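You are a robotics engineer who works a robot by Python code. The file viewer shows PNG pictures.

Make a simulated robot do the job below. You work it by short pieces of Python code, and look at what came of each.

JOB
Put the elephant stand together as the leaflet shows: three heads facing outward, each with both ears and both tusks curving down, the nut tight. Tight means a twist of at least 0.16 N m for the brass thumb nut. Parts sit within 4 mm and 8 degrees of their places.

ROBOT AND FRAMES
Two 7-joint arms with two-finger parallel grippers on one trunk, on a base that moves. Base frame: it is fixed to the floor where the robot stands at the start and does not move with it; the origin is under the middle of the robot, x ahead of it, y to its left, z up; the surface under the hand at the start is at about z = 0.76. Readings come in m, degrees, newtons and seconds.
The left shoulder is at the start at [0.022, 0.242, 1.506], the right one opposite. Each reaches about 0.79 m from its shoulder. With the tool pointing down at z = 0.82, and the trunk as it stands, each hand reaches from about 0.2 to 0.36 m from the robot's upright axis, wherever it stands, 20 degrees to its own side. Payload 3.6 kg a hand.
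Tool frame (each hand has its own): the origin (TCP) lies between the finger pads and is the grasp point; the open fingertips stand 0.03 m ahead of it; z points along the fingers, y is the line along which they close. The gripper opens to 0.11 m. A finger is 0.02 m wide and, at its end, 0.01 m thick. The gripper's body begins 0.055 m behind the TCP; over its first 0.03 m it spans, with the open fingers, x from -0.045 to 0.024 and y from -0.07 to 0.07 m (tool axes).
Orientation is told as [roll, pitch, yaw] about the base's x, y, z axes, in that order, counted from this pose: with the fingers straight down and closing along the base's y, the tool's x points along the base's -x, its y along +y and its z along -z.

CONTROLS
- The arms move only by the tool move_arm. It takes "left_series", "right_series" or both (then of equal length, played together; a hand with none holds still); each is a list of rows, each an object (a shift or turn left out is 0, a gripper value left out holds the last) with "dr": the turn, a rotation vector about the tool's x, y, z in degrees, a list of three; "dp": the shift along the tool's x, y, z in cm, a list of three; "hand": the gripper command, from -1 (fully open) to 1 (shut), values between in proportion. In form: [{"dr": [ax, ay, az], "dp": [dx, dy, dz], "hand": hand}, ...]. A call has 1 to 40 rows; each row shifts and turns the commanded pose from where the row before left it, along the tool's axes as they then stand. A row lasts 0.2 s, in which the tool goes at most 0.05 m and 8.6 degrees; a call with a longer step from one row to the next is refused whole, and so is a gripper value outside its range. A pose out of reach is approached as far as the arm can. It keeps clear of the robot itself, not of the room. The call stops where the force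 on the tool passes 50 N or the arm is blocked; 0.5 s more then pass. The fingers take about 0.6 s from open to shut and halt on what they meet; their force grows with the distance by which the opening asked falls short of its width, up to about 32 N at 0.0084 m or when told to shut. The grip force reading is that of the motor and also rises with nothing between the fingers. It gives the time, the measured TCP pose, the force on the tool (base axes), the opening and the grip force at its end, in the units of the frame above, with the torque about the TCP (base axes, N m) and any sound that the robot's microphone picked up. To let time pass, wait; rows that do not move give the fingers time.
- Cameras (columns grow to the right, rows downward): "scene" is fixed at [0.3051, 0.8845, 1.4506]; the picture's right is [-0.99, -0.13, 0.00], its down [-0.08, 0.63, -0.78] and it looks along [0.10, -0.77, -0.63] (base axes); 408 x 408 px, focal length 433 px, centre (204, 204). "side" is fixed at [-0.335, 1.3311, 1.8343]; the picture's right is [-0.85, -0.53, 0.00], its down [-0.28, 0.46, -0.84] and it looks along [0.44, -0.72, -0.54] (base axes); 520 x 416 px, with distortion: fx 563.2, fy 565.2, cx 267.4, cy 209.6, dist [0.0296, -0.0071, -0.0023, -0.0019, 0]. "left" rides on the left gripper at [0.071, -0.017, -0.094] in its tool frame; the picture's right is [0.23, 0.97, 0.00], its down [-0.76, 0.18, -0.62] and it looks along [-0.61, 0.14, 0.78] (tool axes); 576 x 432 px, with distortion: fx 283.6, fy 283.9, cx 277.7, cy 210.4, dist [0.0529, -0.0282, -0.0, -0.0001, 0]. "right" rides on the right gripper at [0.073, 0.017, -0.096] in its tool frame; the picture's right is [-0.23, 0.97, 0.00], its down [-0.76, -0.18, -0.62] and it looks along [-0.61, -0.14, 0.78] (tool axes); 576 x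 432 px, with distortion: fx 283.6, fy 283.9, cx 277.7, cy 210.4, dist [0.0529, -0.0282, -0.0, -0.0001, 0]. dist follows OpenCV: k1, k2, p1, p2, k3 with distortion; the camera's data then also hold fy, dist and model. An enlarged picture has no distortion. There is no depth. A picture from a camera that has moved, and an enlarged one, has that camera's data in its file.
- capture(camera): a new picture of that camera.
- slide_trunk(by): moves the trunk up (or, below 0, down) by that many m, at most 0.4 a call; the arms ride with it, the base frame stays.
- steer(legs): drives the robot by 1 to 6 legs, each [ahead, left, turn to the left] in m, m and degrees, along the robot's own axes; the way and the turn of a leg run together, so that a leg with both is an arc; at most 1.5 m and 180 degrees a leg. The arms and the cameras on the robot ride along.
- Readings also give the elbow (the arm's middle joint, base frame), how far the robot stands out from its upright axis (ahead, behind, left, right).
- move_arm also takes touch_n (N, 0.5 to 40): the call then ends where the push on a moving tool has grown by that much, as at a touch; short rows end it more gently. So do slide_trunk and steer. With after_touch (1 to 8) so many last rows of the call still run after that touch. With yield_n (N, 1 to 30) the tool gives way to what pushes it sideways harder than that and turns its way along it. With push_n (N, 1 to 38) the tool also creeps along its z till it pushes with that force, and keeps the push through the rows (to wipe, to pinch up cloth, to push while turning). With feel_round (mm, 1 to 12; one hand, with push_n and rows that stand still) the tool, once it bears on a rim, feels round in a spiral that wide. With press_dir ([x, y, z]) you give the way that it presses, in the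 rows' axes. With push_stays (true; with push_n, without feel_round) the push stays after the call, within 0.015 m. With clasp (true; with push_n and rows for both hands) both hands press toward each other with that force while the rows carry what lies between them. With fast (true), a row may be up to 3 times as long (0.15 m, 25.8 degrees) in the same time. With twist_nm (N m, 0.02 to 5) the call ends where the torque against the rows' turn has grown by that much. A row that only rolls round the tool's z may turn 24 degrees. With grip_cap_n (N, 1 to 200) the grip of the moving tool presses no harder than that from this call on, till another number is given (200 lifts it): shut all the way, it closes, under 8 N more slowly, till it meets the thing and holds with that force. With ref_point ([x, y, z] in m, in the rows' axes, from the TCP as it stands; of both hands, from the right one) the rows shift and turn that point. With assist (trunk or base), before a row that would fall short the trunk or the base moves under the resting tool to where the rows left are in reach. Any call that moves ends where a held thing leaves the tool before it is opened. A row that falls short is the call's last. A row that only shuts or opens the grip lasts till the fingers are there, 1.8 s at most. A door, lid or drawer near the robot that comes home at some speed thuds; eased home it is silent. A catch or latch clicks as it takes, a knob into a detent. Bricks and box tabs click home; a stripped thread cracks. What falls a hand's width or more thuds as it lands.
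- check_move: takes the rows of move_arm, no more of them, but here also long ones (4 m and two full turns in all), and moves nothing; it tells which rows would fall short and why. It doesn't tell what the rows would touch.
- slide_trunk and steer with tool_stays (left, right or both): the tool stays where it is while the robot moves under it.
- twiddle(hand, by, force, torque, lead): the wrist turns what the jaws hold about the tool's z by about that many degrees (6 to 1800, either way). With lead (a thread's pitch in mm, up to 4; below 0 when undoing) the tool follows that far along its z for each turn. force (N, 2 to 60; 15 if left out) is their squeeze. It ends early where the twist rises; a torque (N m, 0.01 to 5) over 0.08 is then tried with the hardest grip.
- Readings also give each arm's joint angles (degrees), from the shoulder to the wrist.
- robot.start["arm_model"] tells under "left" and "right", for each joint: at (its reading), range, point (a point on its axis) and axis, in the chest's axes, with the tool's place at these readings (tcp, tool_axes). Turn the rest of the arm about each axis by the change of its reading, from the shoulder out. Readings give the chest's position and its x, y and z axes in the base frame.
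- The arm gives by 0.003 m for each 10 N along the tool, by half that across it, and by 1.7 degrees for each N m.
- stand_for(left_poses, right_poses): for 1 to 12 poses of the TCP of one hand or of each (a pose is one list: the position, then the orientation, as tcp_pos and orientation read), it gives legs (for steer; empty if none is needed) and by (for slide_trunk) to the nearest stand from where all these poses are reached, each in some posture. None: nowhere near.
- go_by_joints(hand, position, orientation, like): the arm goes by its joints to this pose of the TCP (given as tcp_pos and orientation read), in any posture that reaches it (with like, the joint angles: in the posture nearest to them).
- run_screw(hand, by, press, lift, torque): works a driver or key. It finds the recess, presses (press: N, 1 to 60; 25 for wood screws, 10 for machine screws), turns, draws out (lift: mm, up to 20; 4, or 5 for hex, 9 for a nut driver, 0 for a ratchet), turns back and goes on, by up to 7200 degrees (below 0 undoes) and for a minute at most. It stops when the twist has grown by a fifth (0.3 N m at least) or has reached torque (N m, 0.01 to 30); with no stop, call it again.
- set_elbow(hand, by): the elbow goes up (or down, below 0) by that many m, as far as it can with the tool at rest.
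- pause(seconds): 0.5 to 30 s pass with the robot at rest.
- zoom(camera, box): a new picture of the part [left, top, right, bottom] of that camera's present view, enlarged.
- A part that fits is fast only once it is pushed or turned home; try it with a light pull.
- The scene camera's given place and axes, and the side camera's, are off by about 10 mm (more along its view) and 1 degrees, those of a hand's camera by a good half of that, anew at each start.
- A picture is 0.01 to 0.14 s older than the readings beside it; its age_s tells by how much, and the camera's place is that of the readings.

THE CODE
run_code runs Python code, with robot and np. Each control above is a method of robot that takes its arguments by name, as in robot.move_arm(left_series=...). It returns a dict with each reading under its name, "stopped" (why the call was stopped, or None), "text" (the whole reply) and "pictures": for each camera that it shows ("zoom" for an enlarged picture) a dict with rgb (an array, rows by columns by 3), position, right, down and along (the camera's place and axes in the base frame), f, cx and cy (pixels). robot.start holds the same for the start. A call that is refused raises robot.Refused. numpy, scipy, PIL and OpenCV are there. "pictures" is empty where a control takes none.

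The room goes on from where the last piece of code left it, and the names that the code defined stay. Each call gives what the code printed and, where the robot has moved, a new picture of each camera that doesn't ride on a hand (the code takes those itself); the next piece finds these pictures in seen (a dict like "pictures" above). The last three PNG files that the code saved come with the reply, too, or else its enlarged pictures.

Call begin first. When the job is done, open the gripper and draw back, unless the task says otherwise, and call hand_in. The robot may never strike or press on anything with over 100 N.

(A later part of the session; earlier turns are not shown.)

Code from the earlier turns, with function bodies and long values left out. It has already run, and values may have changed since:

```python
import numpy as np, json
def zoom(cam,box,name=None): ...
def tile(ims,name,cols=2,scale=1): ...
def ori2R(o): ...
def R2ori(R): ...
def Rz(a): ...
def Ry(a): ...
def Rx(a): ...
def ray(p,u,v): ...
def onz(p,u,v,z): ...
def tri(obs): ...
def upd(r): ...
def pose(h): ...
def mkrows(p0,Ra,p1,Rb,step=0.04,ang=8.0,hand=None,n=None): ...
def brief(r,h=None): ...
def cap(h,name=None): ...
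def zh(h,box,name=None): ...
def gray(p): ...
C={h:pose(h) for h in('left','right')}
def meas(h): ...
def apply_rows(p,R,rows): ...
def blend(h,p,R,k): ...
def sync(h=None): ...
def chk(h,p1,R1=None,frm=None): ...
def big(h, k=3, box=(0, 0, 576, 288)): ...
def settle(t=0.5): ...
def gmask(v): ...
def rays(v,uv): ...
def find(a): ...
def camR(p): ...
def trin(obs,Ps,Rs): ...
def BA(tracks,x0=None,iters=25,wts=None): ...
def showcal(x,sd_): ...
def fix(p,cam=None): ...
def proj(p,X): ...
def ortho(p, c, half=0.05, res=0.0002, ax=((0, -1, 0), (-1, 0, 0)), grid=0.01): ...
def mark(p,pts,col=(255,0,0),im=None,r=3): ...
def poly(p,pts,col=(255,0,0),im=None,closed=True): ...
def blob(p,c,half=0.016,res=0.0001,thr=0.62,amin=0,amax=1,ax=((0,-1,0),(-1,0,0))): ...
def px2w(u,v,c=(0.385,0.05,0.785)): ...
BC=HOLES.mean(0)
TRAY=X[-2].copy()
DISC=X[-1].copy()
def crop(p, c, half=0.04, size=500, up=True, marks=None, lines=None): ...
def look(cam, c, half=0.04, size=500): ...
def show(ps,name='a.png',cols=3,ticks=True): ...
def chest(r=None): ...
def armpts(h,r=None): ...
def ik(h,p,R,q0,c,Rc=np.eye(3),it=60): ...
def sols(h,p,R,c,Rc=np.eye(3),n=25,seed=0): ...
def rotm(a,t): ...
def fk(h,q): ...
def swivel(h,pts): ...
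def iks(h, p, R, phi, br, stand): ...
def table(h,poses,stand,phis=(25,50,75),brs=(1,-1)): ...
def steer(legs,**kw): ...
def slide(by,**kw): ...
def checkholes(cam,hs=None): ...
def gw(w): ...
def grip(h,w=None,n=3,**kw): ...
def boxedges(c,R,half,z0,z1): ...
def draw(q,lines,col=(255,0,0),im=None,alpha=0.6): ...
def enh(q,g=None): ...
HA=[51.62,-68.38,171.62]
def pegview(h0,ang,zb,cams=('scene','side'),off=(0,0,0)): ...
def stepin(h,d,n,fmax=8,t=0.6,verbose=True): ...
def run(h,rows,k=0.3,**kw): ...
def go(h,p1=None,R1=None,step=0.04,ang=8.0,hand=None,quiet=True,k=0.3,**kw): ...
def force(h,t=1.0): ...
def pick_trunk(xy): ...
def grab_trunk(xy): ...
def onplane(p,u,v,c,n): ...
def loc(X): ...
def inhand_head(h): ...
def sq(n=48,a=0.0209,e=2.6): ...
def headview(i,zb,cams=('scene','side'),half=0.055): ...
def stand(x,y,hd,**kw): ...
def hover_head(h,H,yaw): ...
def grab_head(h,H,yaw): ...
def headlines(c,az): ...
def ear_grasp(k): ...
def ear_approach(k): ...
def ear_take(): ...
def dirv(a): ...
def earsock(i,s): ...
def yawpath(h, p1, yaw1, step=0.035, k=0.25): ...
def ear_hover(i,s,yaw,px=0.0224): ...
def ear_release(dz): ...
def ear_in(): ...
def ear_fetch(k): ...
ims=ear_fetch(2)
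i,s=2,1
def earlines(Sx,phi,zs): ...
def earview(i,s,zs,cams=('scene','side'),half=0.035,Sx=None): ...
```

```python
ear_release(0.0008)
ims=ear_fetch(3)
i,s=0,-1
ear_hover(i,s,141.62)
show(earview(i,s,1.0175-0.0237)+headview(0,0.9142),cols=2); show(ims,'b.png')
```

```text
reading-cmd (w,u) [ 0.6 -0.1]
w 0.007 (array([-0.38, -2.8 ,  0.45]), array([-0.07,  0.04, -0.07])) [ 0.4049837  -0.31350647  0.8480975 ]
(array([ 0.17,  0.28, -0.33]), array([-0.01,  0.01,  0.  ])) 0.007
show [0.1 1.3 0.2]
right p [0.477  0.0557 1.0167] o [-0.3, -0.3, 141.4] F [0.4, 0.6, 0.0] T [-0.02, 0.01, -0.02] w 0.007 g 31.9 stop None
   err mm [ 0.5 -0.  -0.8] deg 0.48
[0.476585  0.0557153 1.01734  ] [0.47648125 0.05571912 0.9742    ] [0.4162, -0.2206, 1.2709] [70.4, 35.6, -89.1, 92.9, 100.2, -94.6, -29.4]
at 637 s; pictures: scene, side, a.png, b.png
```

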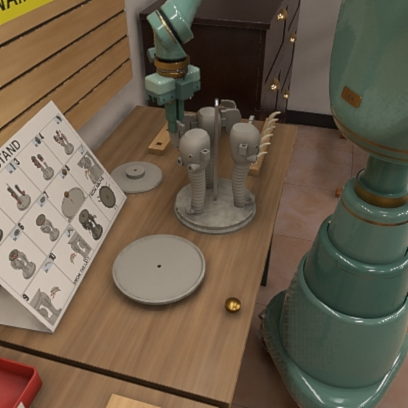

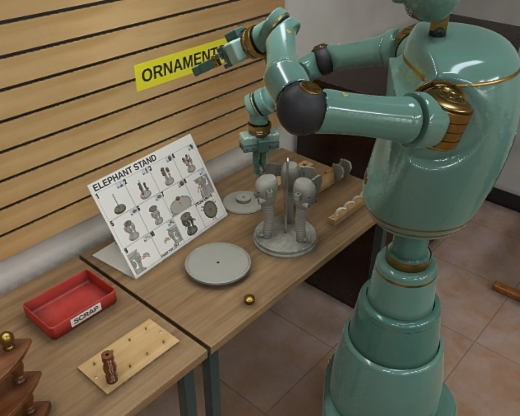

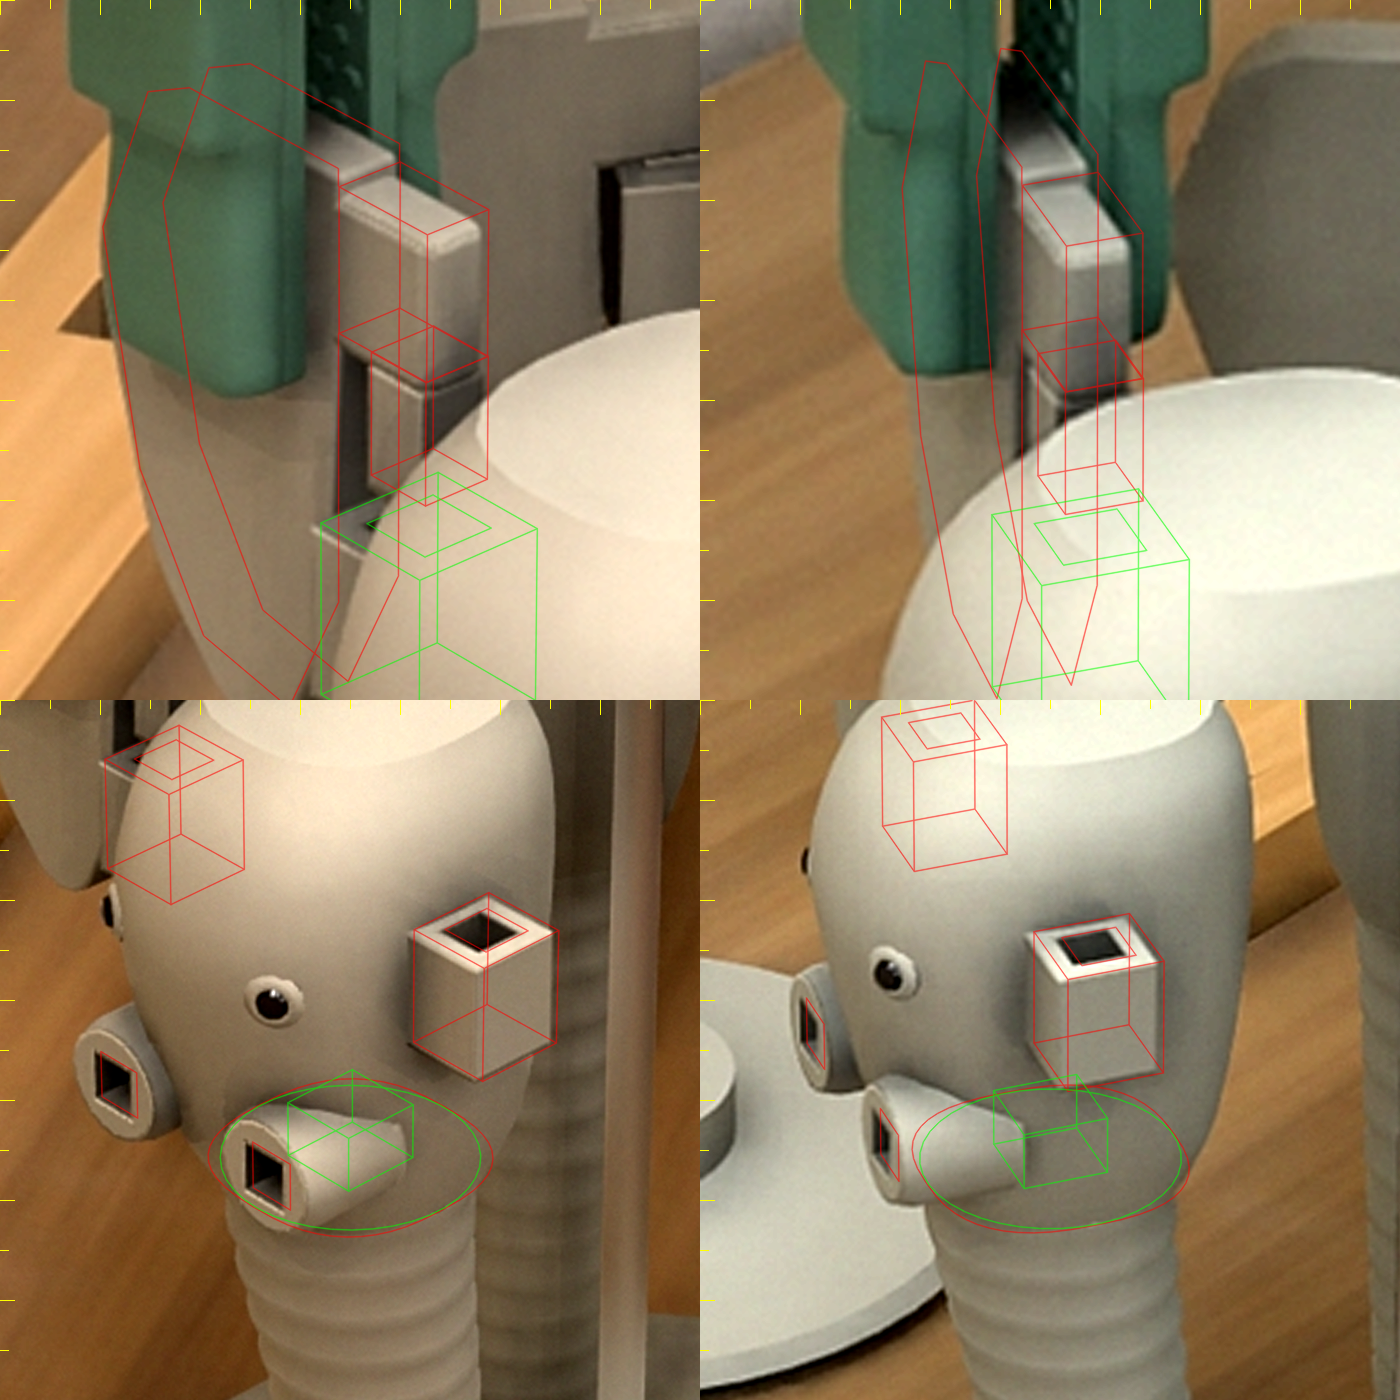

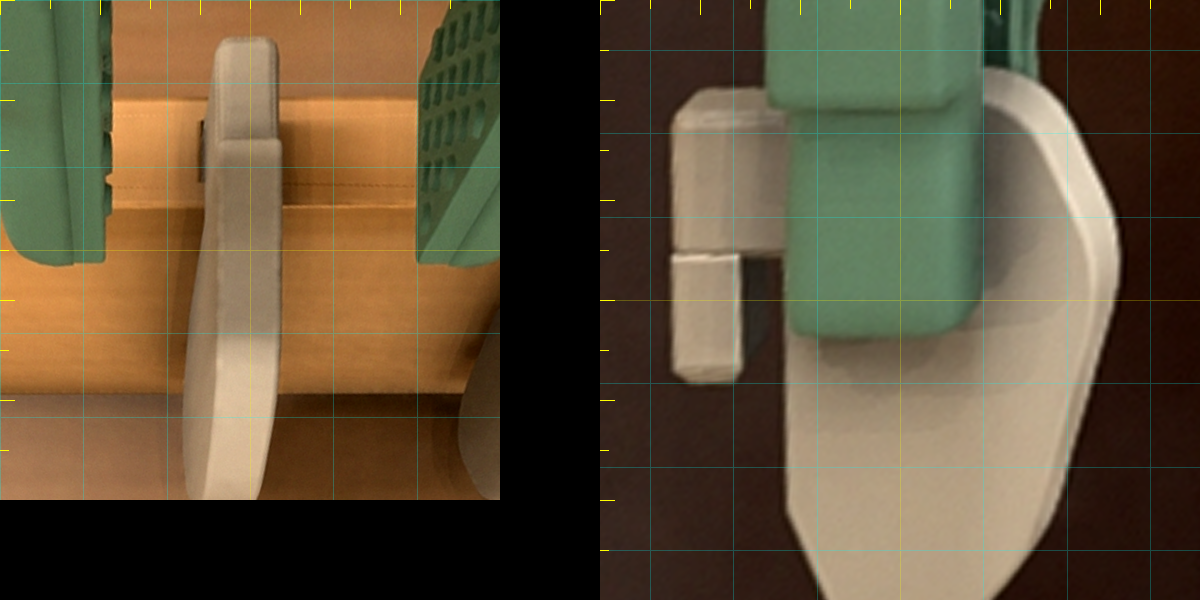

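```python
go('right',C['right'][0]+[0.0003,0,0],k=0)
ear_in()
show(earview(i,s,0.9747))
```

```text
[ 477.    55.1 1015.5] cmd [ 476.9   55.7 1015.3] F [-0.08 -0.44  0.02] T [-0.05  0.01  0.04] 0.007 []
[ 476.6   55.9 1012.1] cmd [ 476.9   55.7 1013.3] F [ 0.3  -0.44  0.59] T [-0.05  0.02  0.02] 0.007 []
[ 476.6   55.9 1011.2] cmd [ 476.9   55.7 1011.3] F [ 0.26 -0.22 -0.05] T [ 0.   -0.02 -0.01] 0.007 []
[ 479.2   56.  1008.6] cmd [ 476.9   55.7 1008.3] F [-0.06 -0.43 -0.42] T [ 0.    0.02 -0.02] 0.007 []
[ 478.3   56.8 1004.8] cmd [ 476.9   55.7 1005.3] F [-0.1  -0.22 -0.16] T [0.01 0.01 0.03] 0.007 []
[ 477.9   55.9 1000.8] cmd [ 476.9   55.7 1002.3] F [-0.11 -0.48 -0.33] T [-0.01  0.03  0.02] 0.007 []
[ 478.3   56.1 1000.7] cmd [ 476.9   55.7 1001.1] F [ 0.05 -0.79 -0.54] T [0.02 0.   0.01] 0.007 []
[476.6  56.9 998.7] cmd [476.9  55.7 999.9] F [ 0.73 -0.68  0.22] T [ 0.02 -0.01 -0.05] 0.007 []
[476.6  56.9 998.7] cmd [476.9  55.7 998.7] F [ 0.6  -0.37  0.11] T [0.03 0.04 0.04] 0.007 []
[476.6  56.8 998.6] cmd [476.9  55.7 997.5] F [ 1.62 -1.51  5.27] T [0.02 0.08 0.02] 0.007 []
at 648 s; pictures: scene, side, a.png
```

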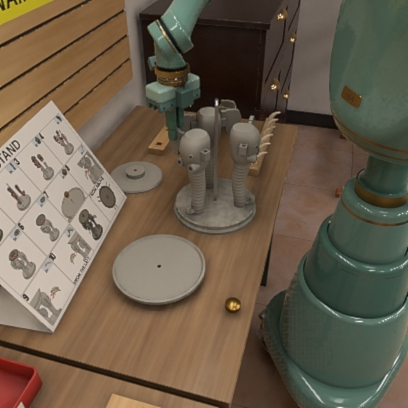

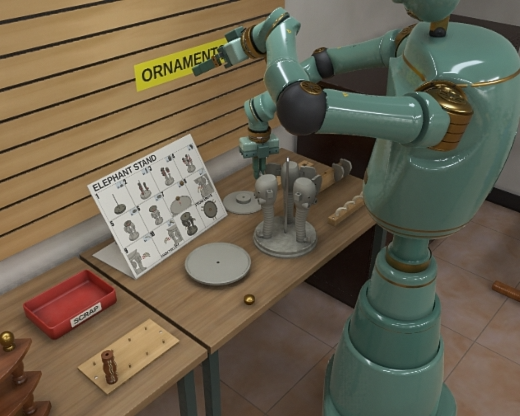

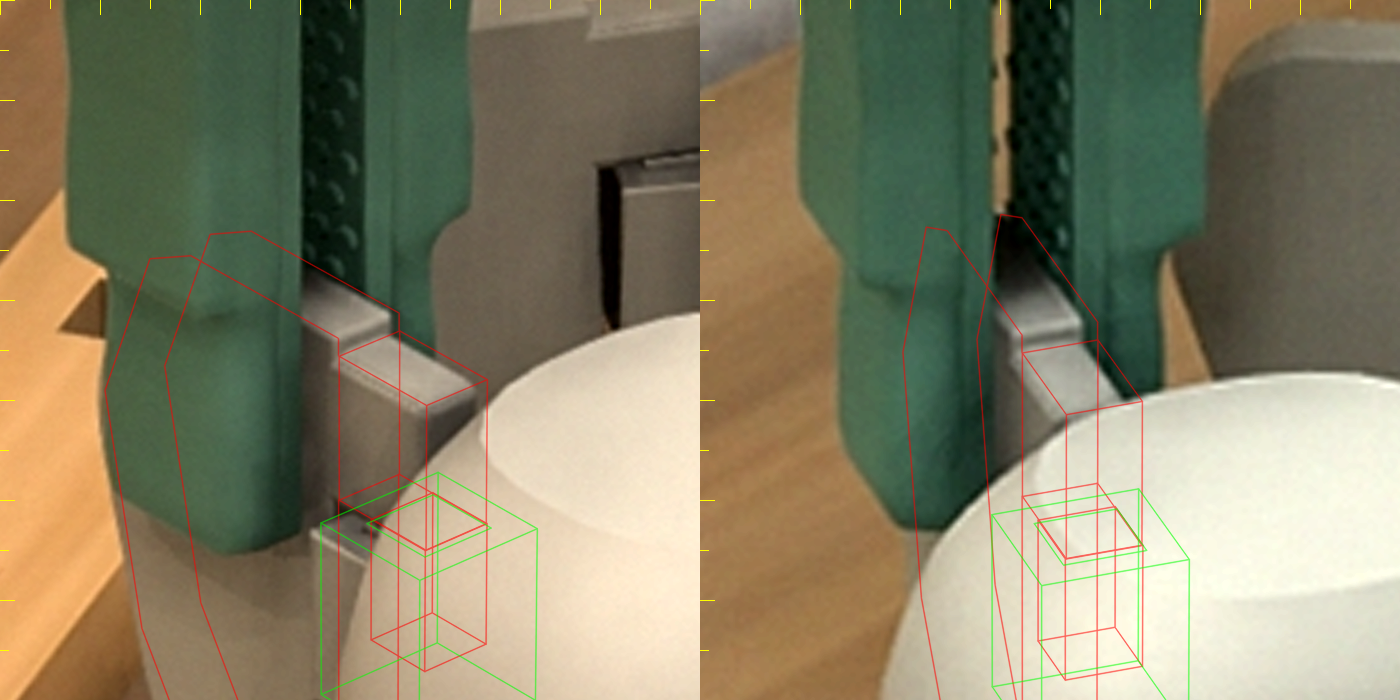

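```python
ear_release(0.0017)
ims=ear_fetch(4)
i,s=0,1
print(chk('right',[0.387,0.127,1.0],[0,0,-38.4],frm=[([0.5,-0.1,1.15],[0,0,-20]),([0.387,0.127,1.15],[0,0,-38.4])]))
show(ims,'b.png')
```

```text
reading-cmd (w,u) [-1.6 -0.6]
w 0.0069 (array([-0.43, -0.38, -0.21]), array([-0.02,  0.02, -0.01])) [ 0.39714025 -0.36298309  0.8481205 ]
(array([ 0.14,  0.23, -0.41]), array([ 0.01, -0.03, -0.04])) 0.0069
show [ 0.6 -0.  -0.4]
every row is in reach
at 672 s; pictures: scene, side, b.png
```

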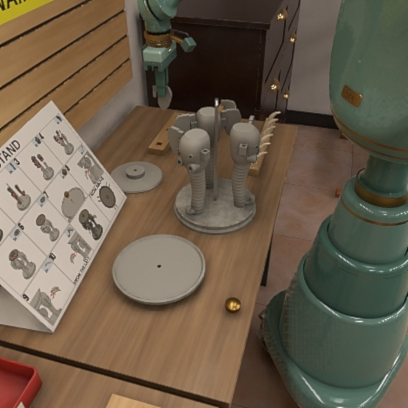

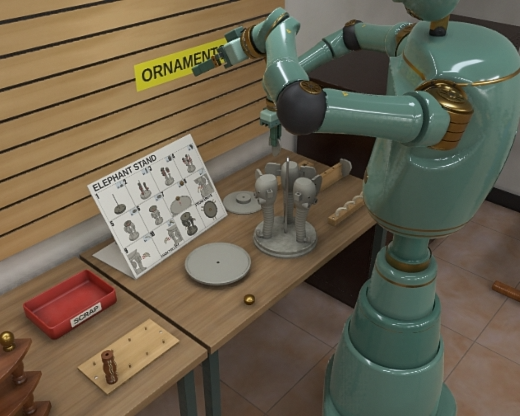

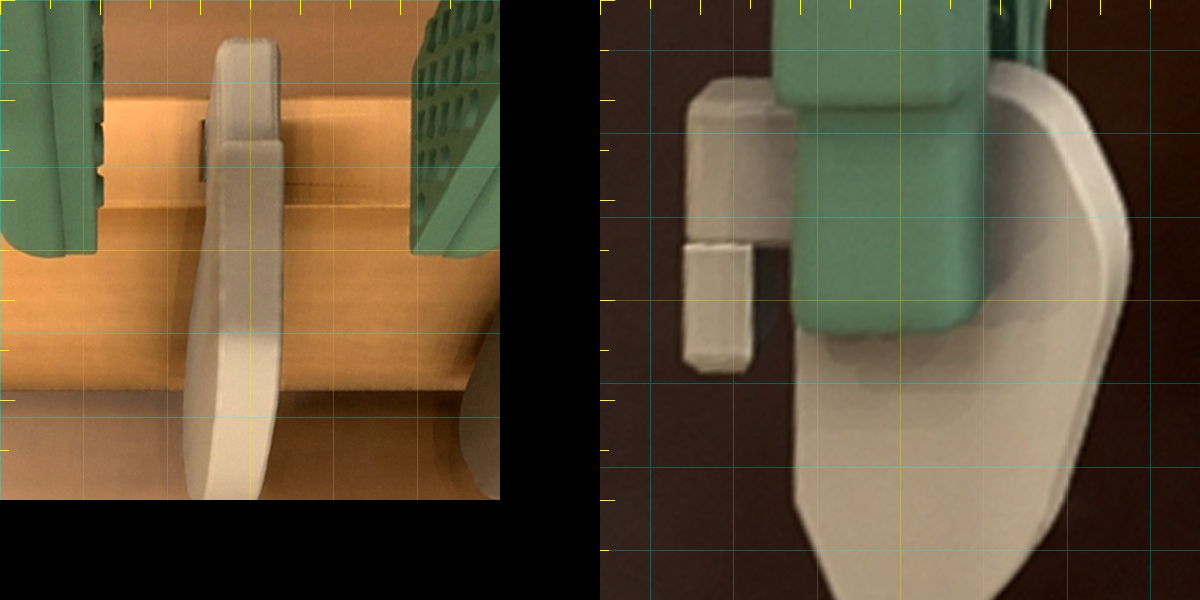

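```python
ear_hover(i,s,-38.38)
show(earview(i,s,1.0175-0.0237),cols=2)
```

```text
right p [0.3866 0.1265 1.0169] o [-0.3, 0.0, -38.3] F [-0.7, -0.3, -0.1] T [0.02, -0.02, 0.0] w 0.0069 g 32.2 stop None
   err mm [ 0.1 -0.5 -0.6] deg 0.31
[0.38651068 0.12689638 1.01738   ] [0.38648835 0.12699548 0.9742    ] [0.4285, -0.1356, 1.3201] [83.0, 20.7, -110.1, 97.1, 101.6, -81.1, 166.2]
at 682 s; pictures: scene, side, a.png
```

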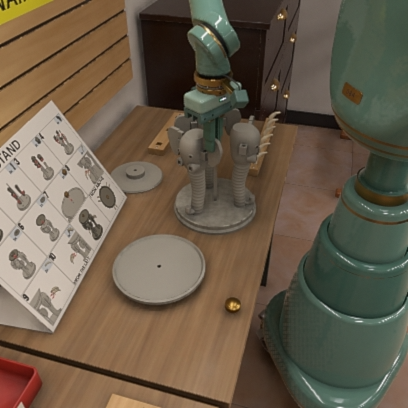

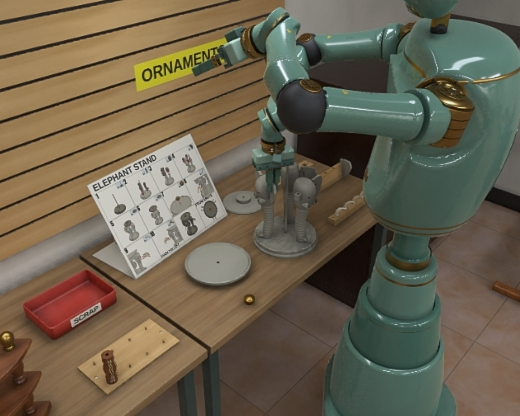

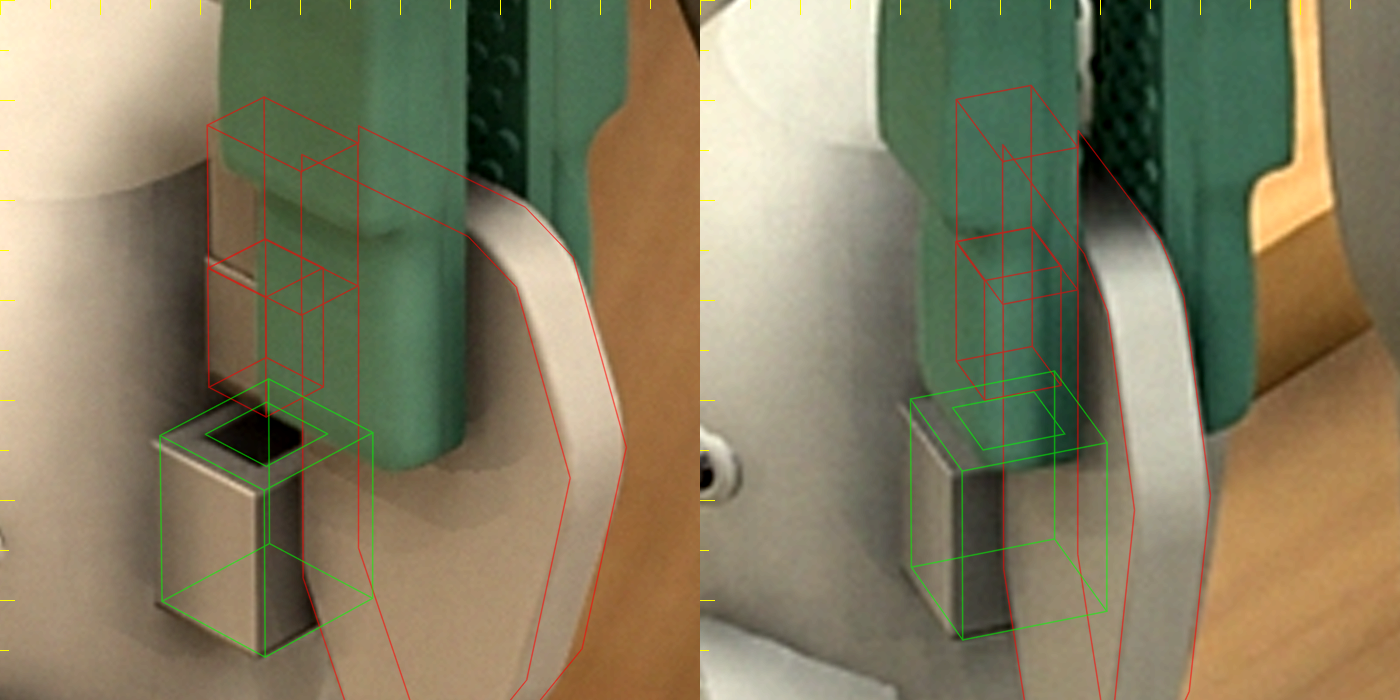

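```python
go('right',C['right'][0]+[0.0002,0.0012,0],k=0)
ear_in()
show(earview(i,s,0.9747))
```

```text
[ 387.2  127.9 1016.8] cmd [ 386.7  128.1 1015.4] F [-0.05 -0.2  -0.05] T [0.   0.03 0.03] 0.0069 []
[ 386.4  127.8 1015.9] cmd [ 386.7  128.1 1013.4] F [ 0.17  0.25 -0.36] T [ 0.01  0.02 -0.01] 0.0069 []
[ 387.3  128.  1011.7] cmd [ 386.7  128.1 1011.4] F [0.07 0.09 0.05] T [-0.03 -0.02 -0.02] 0.0069 []
[ 387.5  127.8 1008.7] cmd [ 386.7  128.1 1008.4] F [ 0.21 -0.34 -0.37] T [ 0.05 -0.05 -0.01] 0.0069 []
[ 388.2  129.  1005.4] cmd [ 386.7  128.1 1005.4] F [ 0.43 -0.04 -0.16] T [-0.01 -0.01 -0.01] 0.0069 []
[ 385.5  127.9 1003.7] cmd [ 386.7  128.1 1002.4] F [ 0.15 -0.22 -0.23] T [-0.01 -0.02  0.02] 0.0069 []
[ 387.2  128.8 1003.1] cmd [ 386.7  128.1 1001.2] F [ 0.21 -0.26 -0.24] T [-0.01  0.01  0.04] 0.0069 []
[ 387.   129.2 1000.3] cmd [ 386.7  128.1 1000. ] F [ 0.26 -0.52 -0.14] T [ 0.   -0.02  0.01] 0.0069 []
[387.8 128.5 998.8] cmd [386.7 128.1 998.8] F [-0.11 -0.13 -0.55] T [-0.01  0.01  0.  ] 0.0069 []
[387.  128.4 998.3] cmd [386.7 128.1 997.6] F [-0.04  0.04  0.97] T [ 0.05 -0.02 -0.01] 0.0069 []
[387.1 128.7 998.2] cmd [386.7 128.1 996.4] F [-0.34 -0.06  4.08] T [-0.05 -0.06  0.  ] 0.0069 []
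at 694 s; pictures: scene, side, a.png
```

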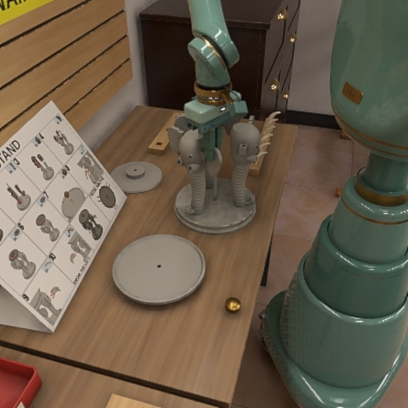

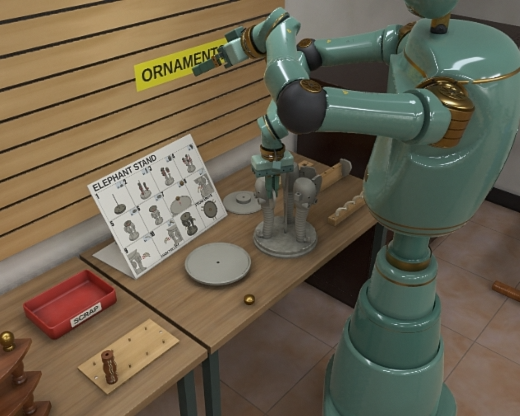

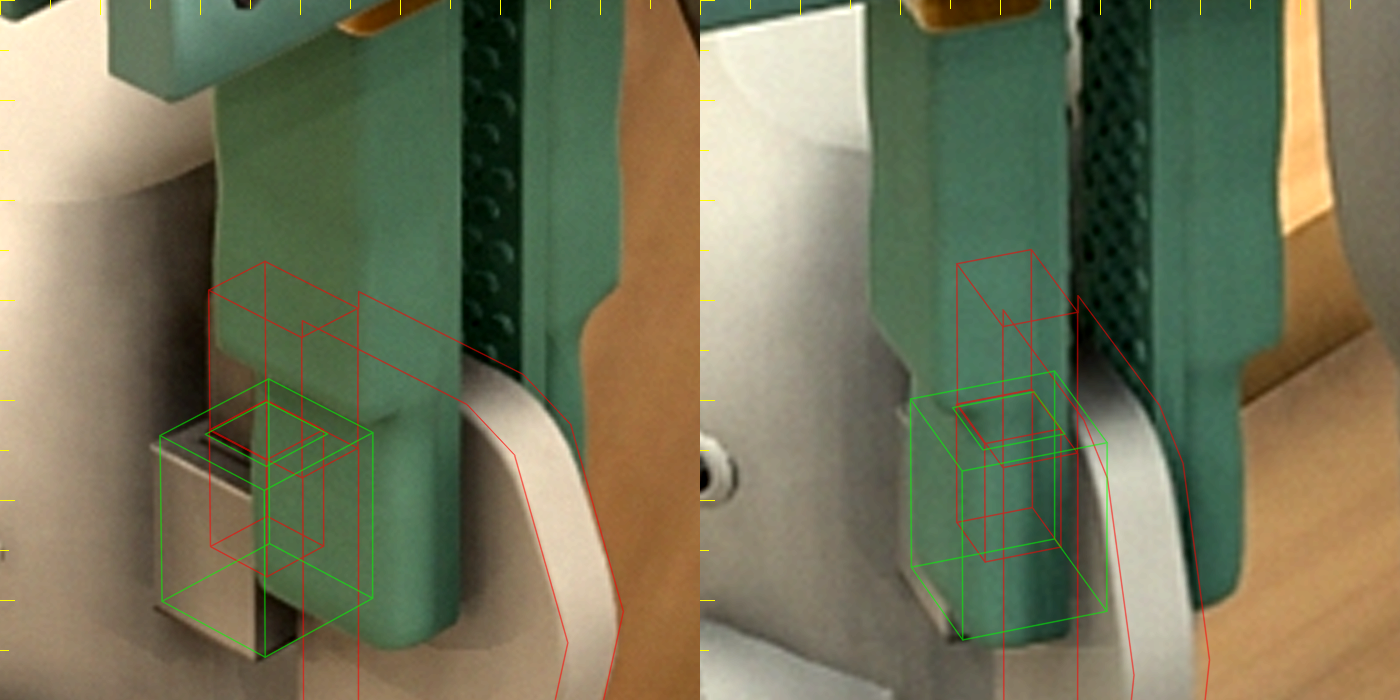

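```python
ear_release(0.0017)
ims=ear_fetch(5)
i,s=2,-1
go('right',[0.53,-0.14,1.15],k=0.25)
yawpath('right',[0.50,-0.08,1.15],140)
t=chk('right',[0.329,0.104,1.0],[0,0,261.6],frm=[([0.329,0.104,1.15],[0,0,261.6])]); print(t); assert t.startswith('every')
ear_hover(i,s,261.62)
show(earview(i,s,1.0175-0.0237)+ims,cols=2)
```

```text
reading-cmd (w,u) [-1.3 -1. ]
w 0.0073 (array([0.02, 1.33, 0.62]), array([ 0.08, -0.01,  0.02])) [ 0.3893778  -0.41285321  0.8479295 ]
(array([ 0.03,  0.15, -0.14]), array([ 0.  , -0.01, -0.01])) 0.0069
show [-2.5  0.4  0.2]
every row is in reach
right p [0.3279 0.1041 1.0181] o [0.0, -0.3, -98.2] F [0.8, 0.1, -0.2] T [-0.01, -0.01, 0.0] w 0.0069 g 31.7 stop None
   err mm [-1.  -0.1  0.6] deg 0.35
[0.328708   0.10414614 1.01762   ] [0.32891    0.10415768 0.9742    ] [0.3957, -0.1748, 1.2279] [60.5, 25.4, -87.3, 110.0, 95.1, -109.0, -117.9]
at 735 s; pictures: scene, side, a.png
```

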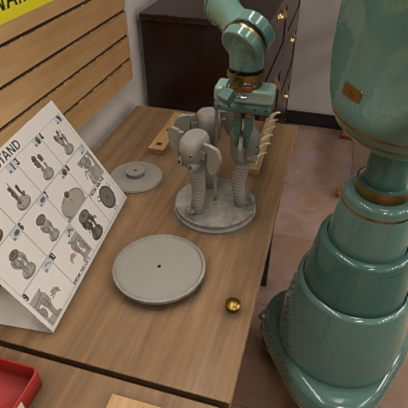

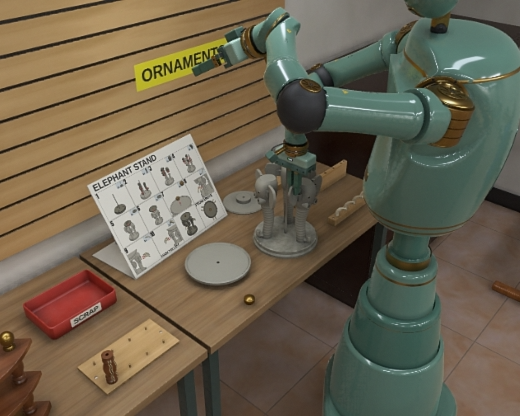

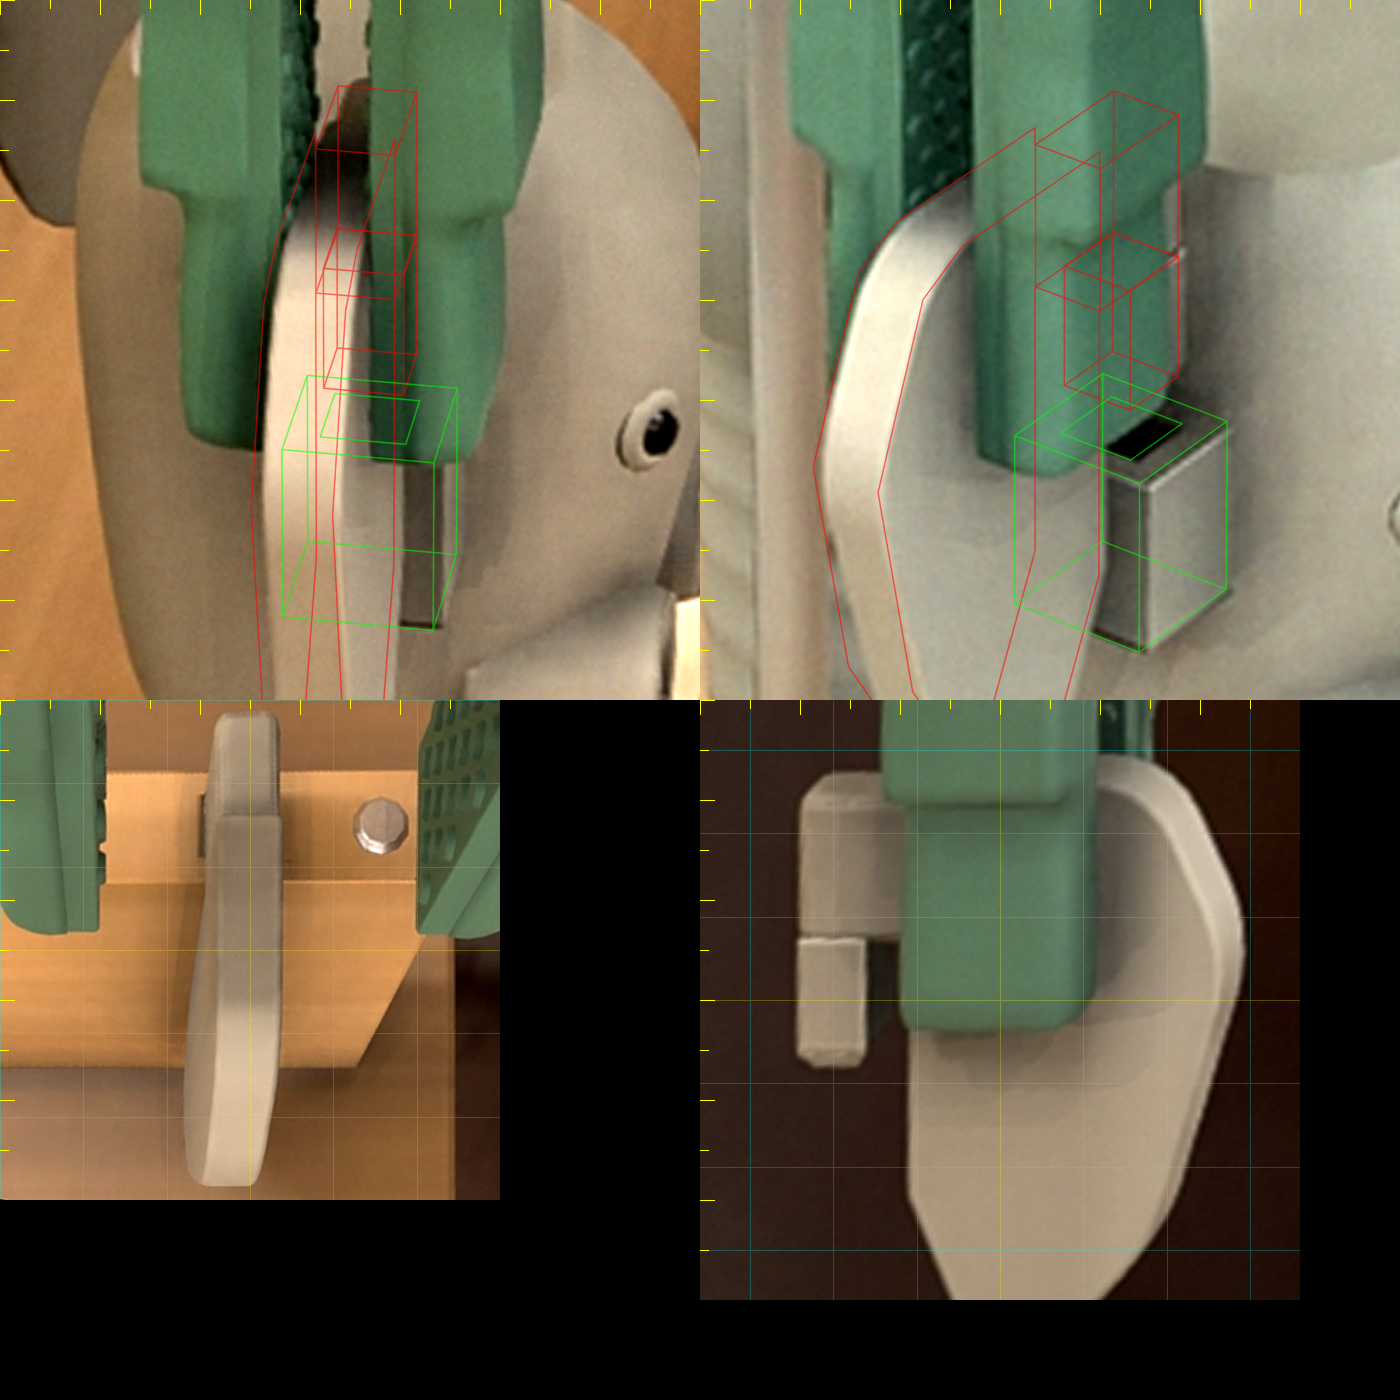

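```python
go('right',C['right'][0]+[0.0,-0.0005,0],k=0)
ear_in()
ims=earview(i,s,0.9747)
if meas('right')[0][2]<1.001:
    ear_release(0.0012)
    yawpath('right',[0.50,-0.05,1.15],171)
    ims+=[look('scene',BC+[0,0,0.15],0.16,700),look('side',BC+[0,0,0.15],0.16,700)]
show(ims,cols=2)
```

```text
[ 328.4  101.8 1015.8] cmd [ 328.7  103.6 1015.6] F [ 0.15  0.19 -0.29] T [-0.01 -0.01 -0.02] 0.0069 []
[ 328.8  102.2 1013.8] cmd [ 328.7  103.6 1013.6] F [-0.13 -0.02 -0.11] T [0.   0.03 0.01] 0.0069 []
[ 329.6  104.1 1011.5] cmd [ 328.7  103.6 1011.6] F [ 0.07  0.34 -0.15] T [0.01 0.01 0.03] 0.0069 []
[ 328.2  103.  1008.5] cmd [ 328.7  103.6 1008.6] F [-0.01  0.08 -0.15] T [-0.02 -0.02  0.01] 0.0069 []
[ 329.9  102.6 1004.2] cmd [ 328.7  103.6 1005.6] F [-0.56  0.49 -0.17] T [ 0.01  0.   -0.05] 0.0069 []
[ 327.5  102.8 1002.6] cmd [ 328.7  103.6 1002.6] F [ 0.39  0.3  -0.52] T [ 0.   -0.02 -0.01] 0.0069 []
[328.9 102.3 999.5] cmd [ 328.7  103.6 1001.4] F [-0.28  0.22  0.04] T [-0.01  0.    0.  ] 0.0069 []
[329.4 101.4 999.6] cmd [ 328.7  103.6 1000.2] F [-0.08  0.57 -0.25] T [ 0.01 -0.01 -0.02] 0.0069 []
[329.1 103.5 997.6] cmd [328.7 103.6 999. ] F [0.2  0.64 0.25] T [-0.03  0.01  0.01] 0.0069 []
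[329.3 103.8 997.5] cmd [328.7 103.6 997.8] F [0.13 0.33 0.7 ] T [-0.05  0.04 -0.02] 0.0069 []
[329.6 103.7 997.5] cmd [328.7 103.6 996.6] F [-0.65  1.62  3.5 ] T [-0.03  0.05  0.  ] 0.0069 []
at 755 s; pictures: scene, side, a.png
```

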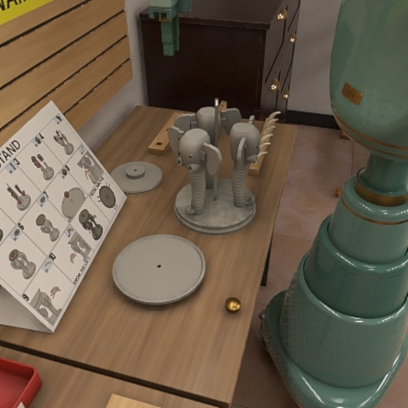

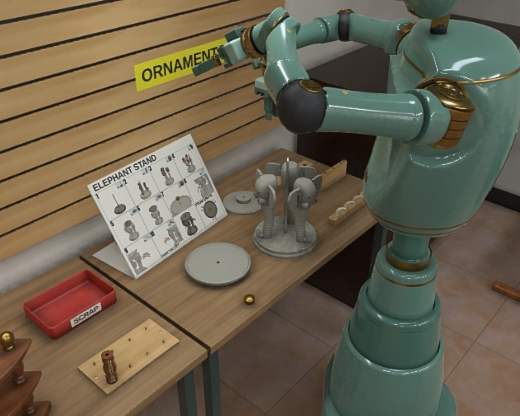

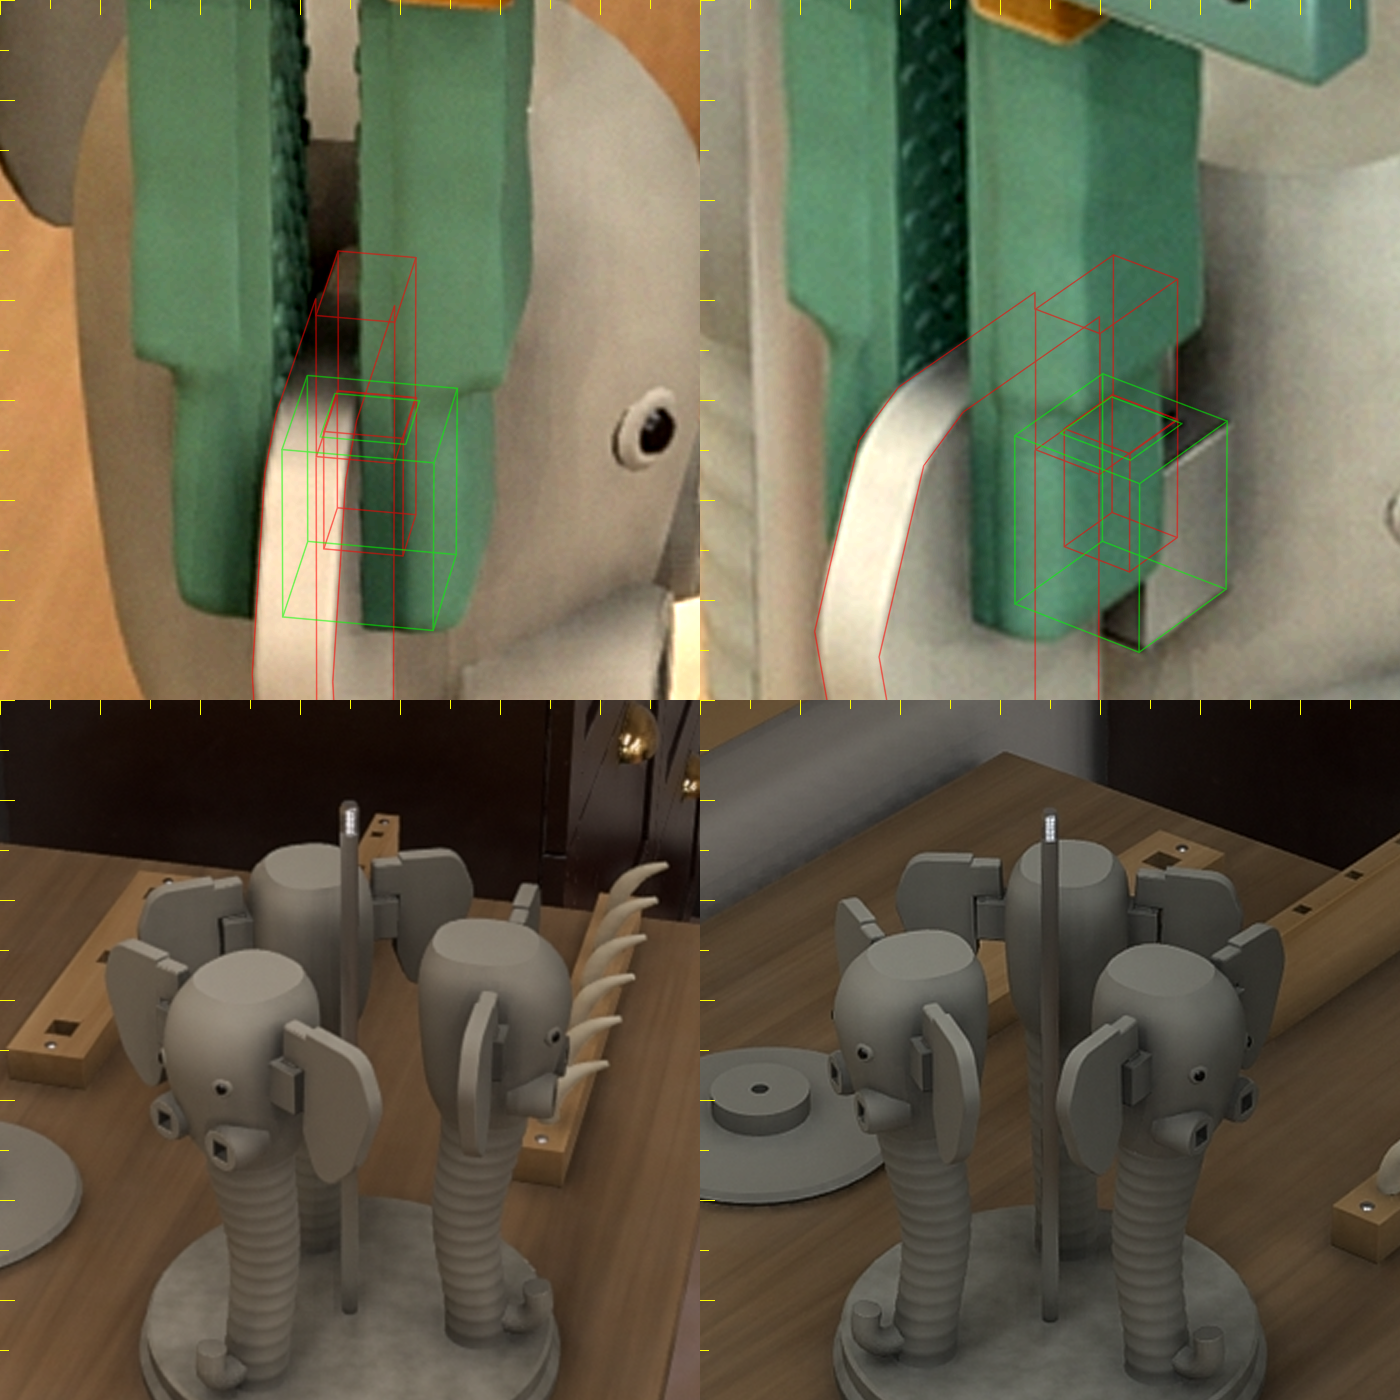

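```python
def circ(c,r,z,n=72):
    t=np.linspace(0,2*np.pi,n+1); return np.c_[c[0]+r*np.cos(t),c[1]+r*np.sin(t),z+0*t]
ims=[]
for cam in('scene','side'):
    q=enh(look(cam,DISC+[0,0,-0.012],0.075,800)); ims.append(draw(q,[circ(DISC,0.023,0.7861),circ(DISC,0.023,0.770),circ(DISC,0.066,0.768),circ(DISC,0.066,0.76)]))
for cam in('scene','side'):
    q=enh(look(cam,TRAY,0.115,800)); ims.append(draw(q,[circ(TRAY,0.0042,0.7799),circ(TRAY,0.10,0.786),circ(TRAY,0.10,0.776)]))
show(ims,cols=2)
```

```text
at 755 s; pictures: a.png
```

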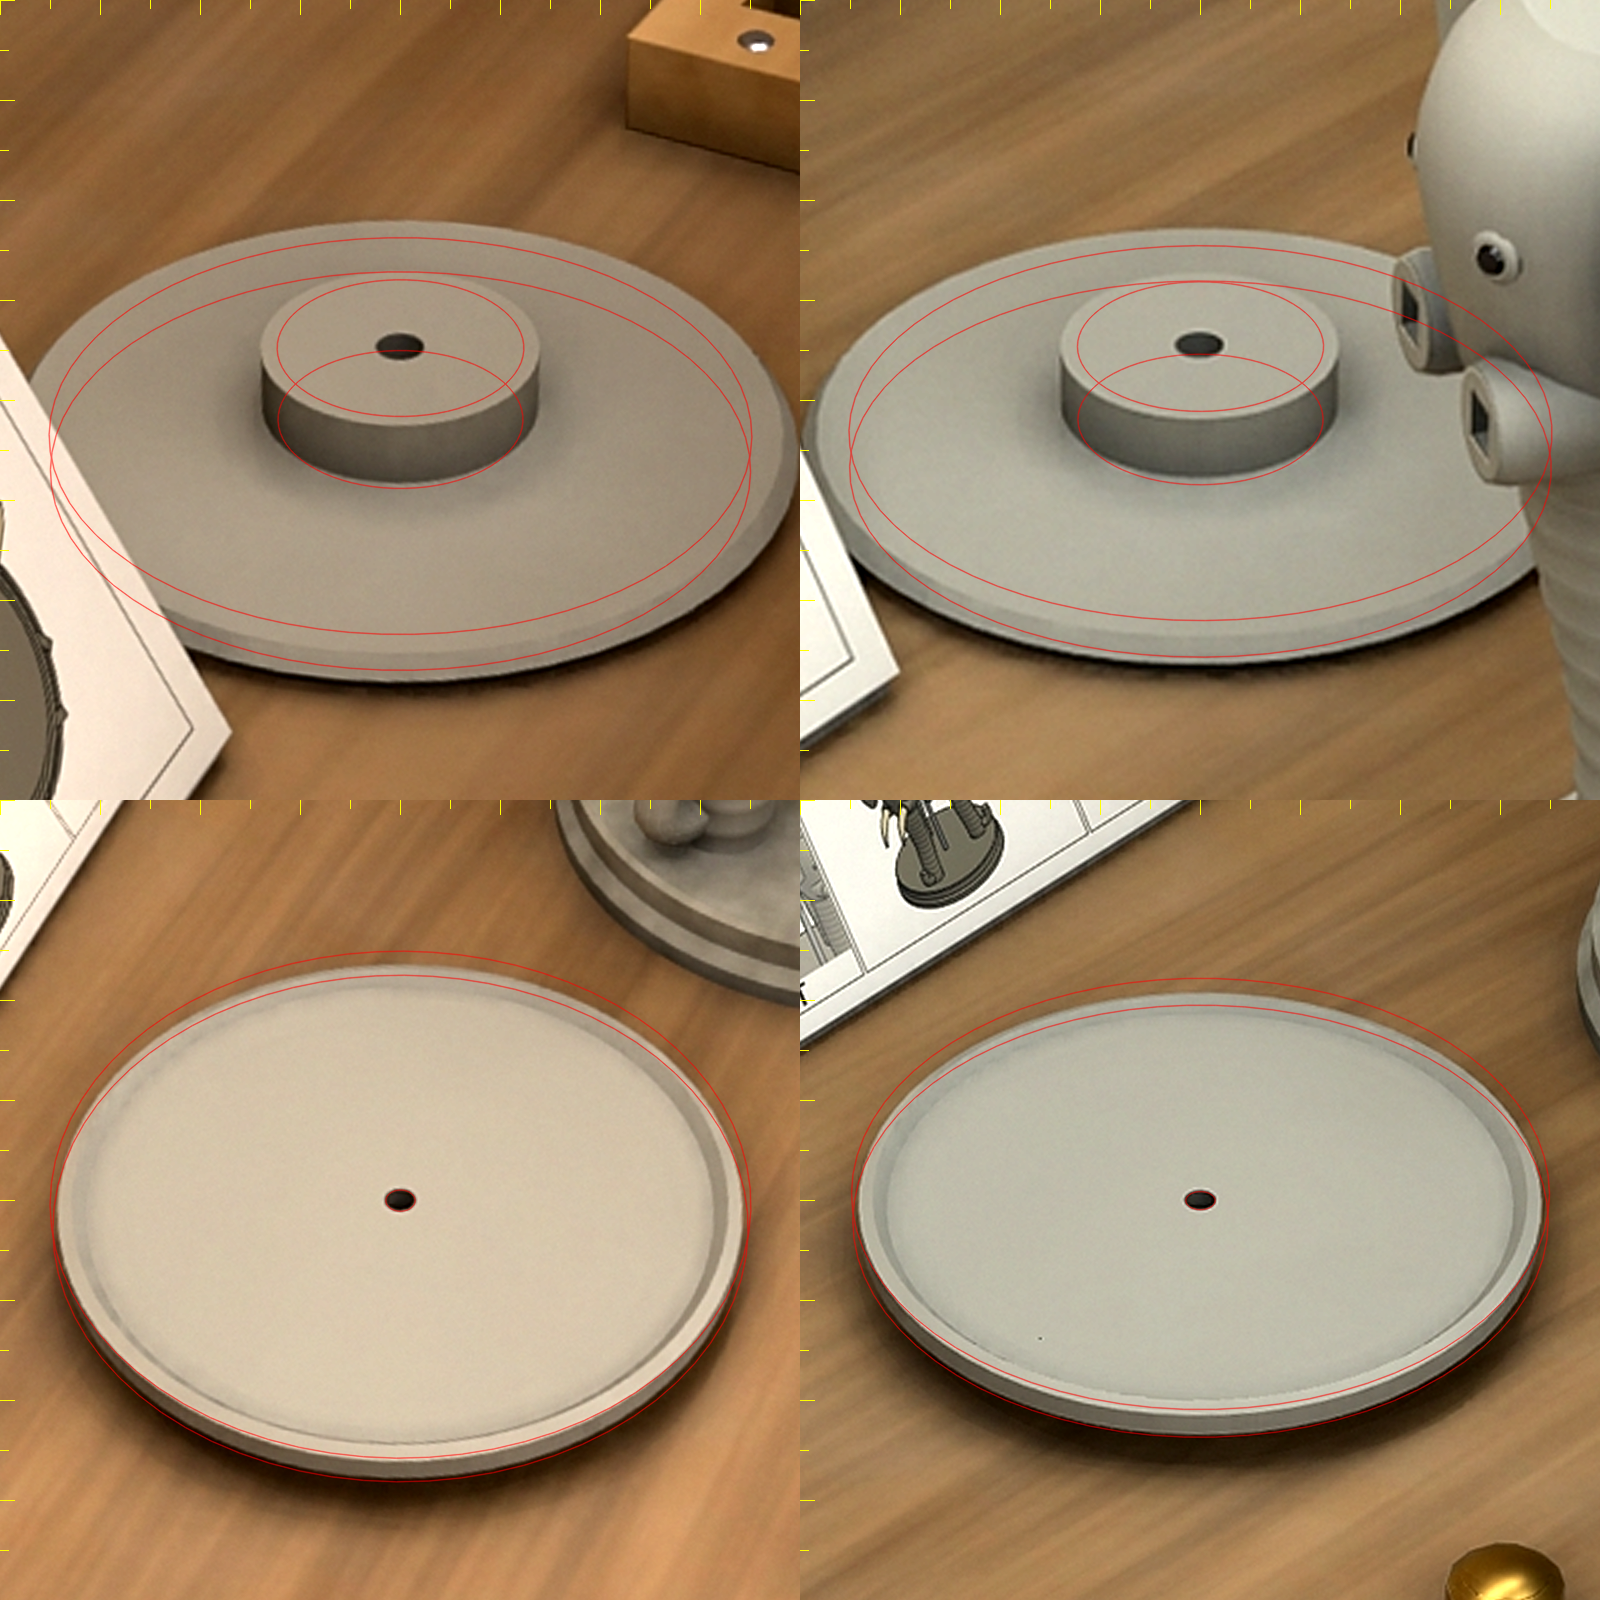

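```python
yawpath('right',[0.57,-0.12,1.15],20)
slide(-0.11)
t=chk('right',[DISC[0],DISC[1],0.805],[0,0,20],frm=[([DISC[0],DISC[1],1.0],[0,0,20])]); print(t); assert t.startswith('every')
go('right',[DISC[0],DISC[1],1.0],[0,0,20],hand=gw(0.075)); r=go('right',[DISC[0],DISC[1],0.86],k=0.25); r=go('right',[DISC[0],DISC[1],0.85],k=0.25); settle(); print(r['right_elbow'],((meas('right')[0]-C['right'][0])*1000).round(1))
q=look('right',DISC,0.04,600); print(blob(q['raw'],DISC,half=0.012),DISC)
show([q,look('scene',DISC+[0,0,0.05],0.12,600)])
```

```text
chest [0.0215, 0.0349, 1.2676] [-0.379, 0.385] None
every row is in reach
[0.4221, -0.2454, 1.1447] [1.1 0.3 0.3]
(array([ 0.6216751 , -0.06721604,  0.78606578]), array([0.0089, 0.0089]), 90.0, np.float64(0.8019189496275724)) [ 0.6207251  -0.06746604  0.78606578]
at 765 s; pictures: scene, side, a.png
```

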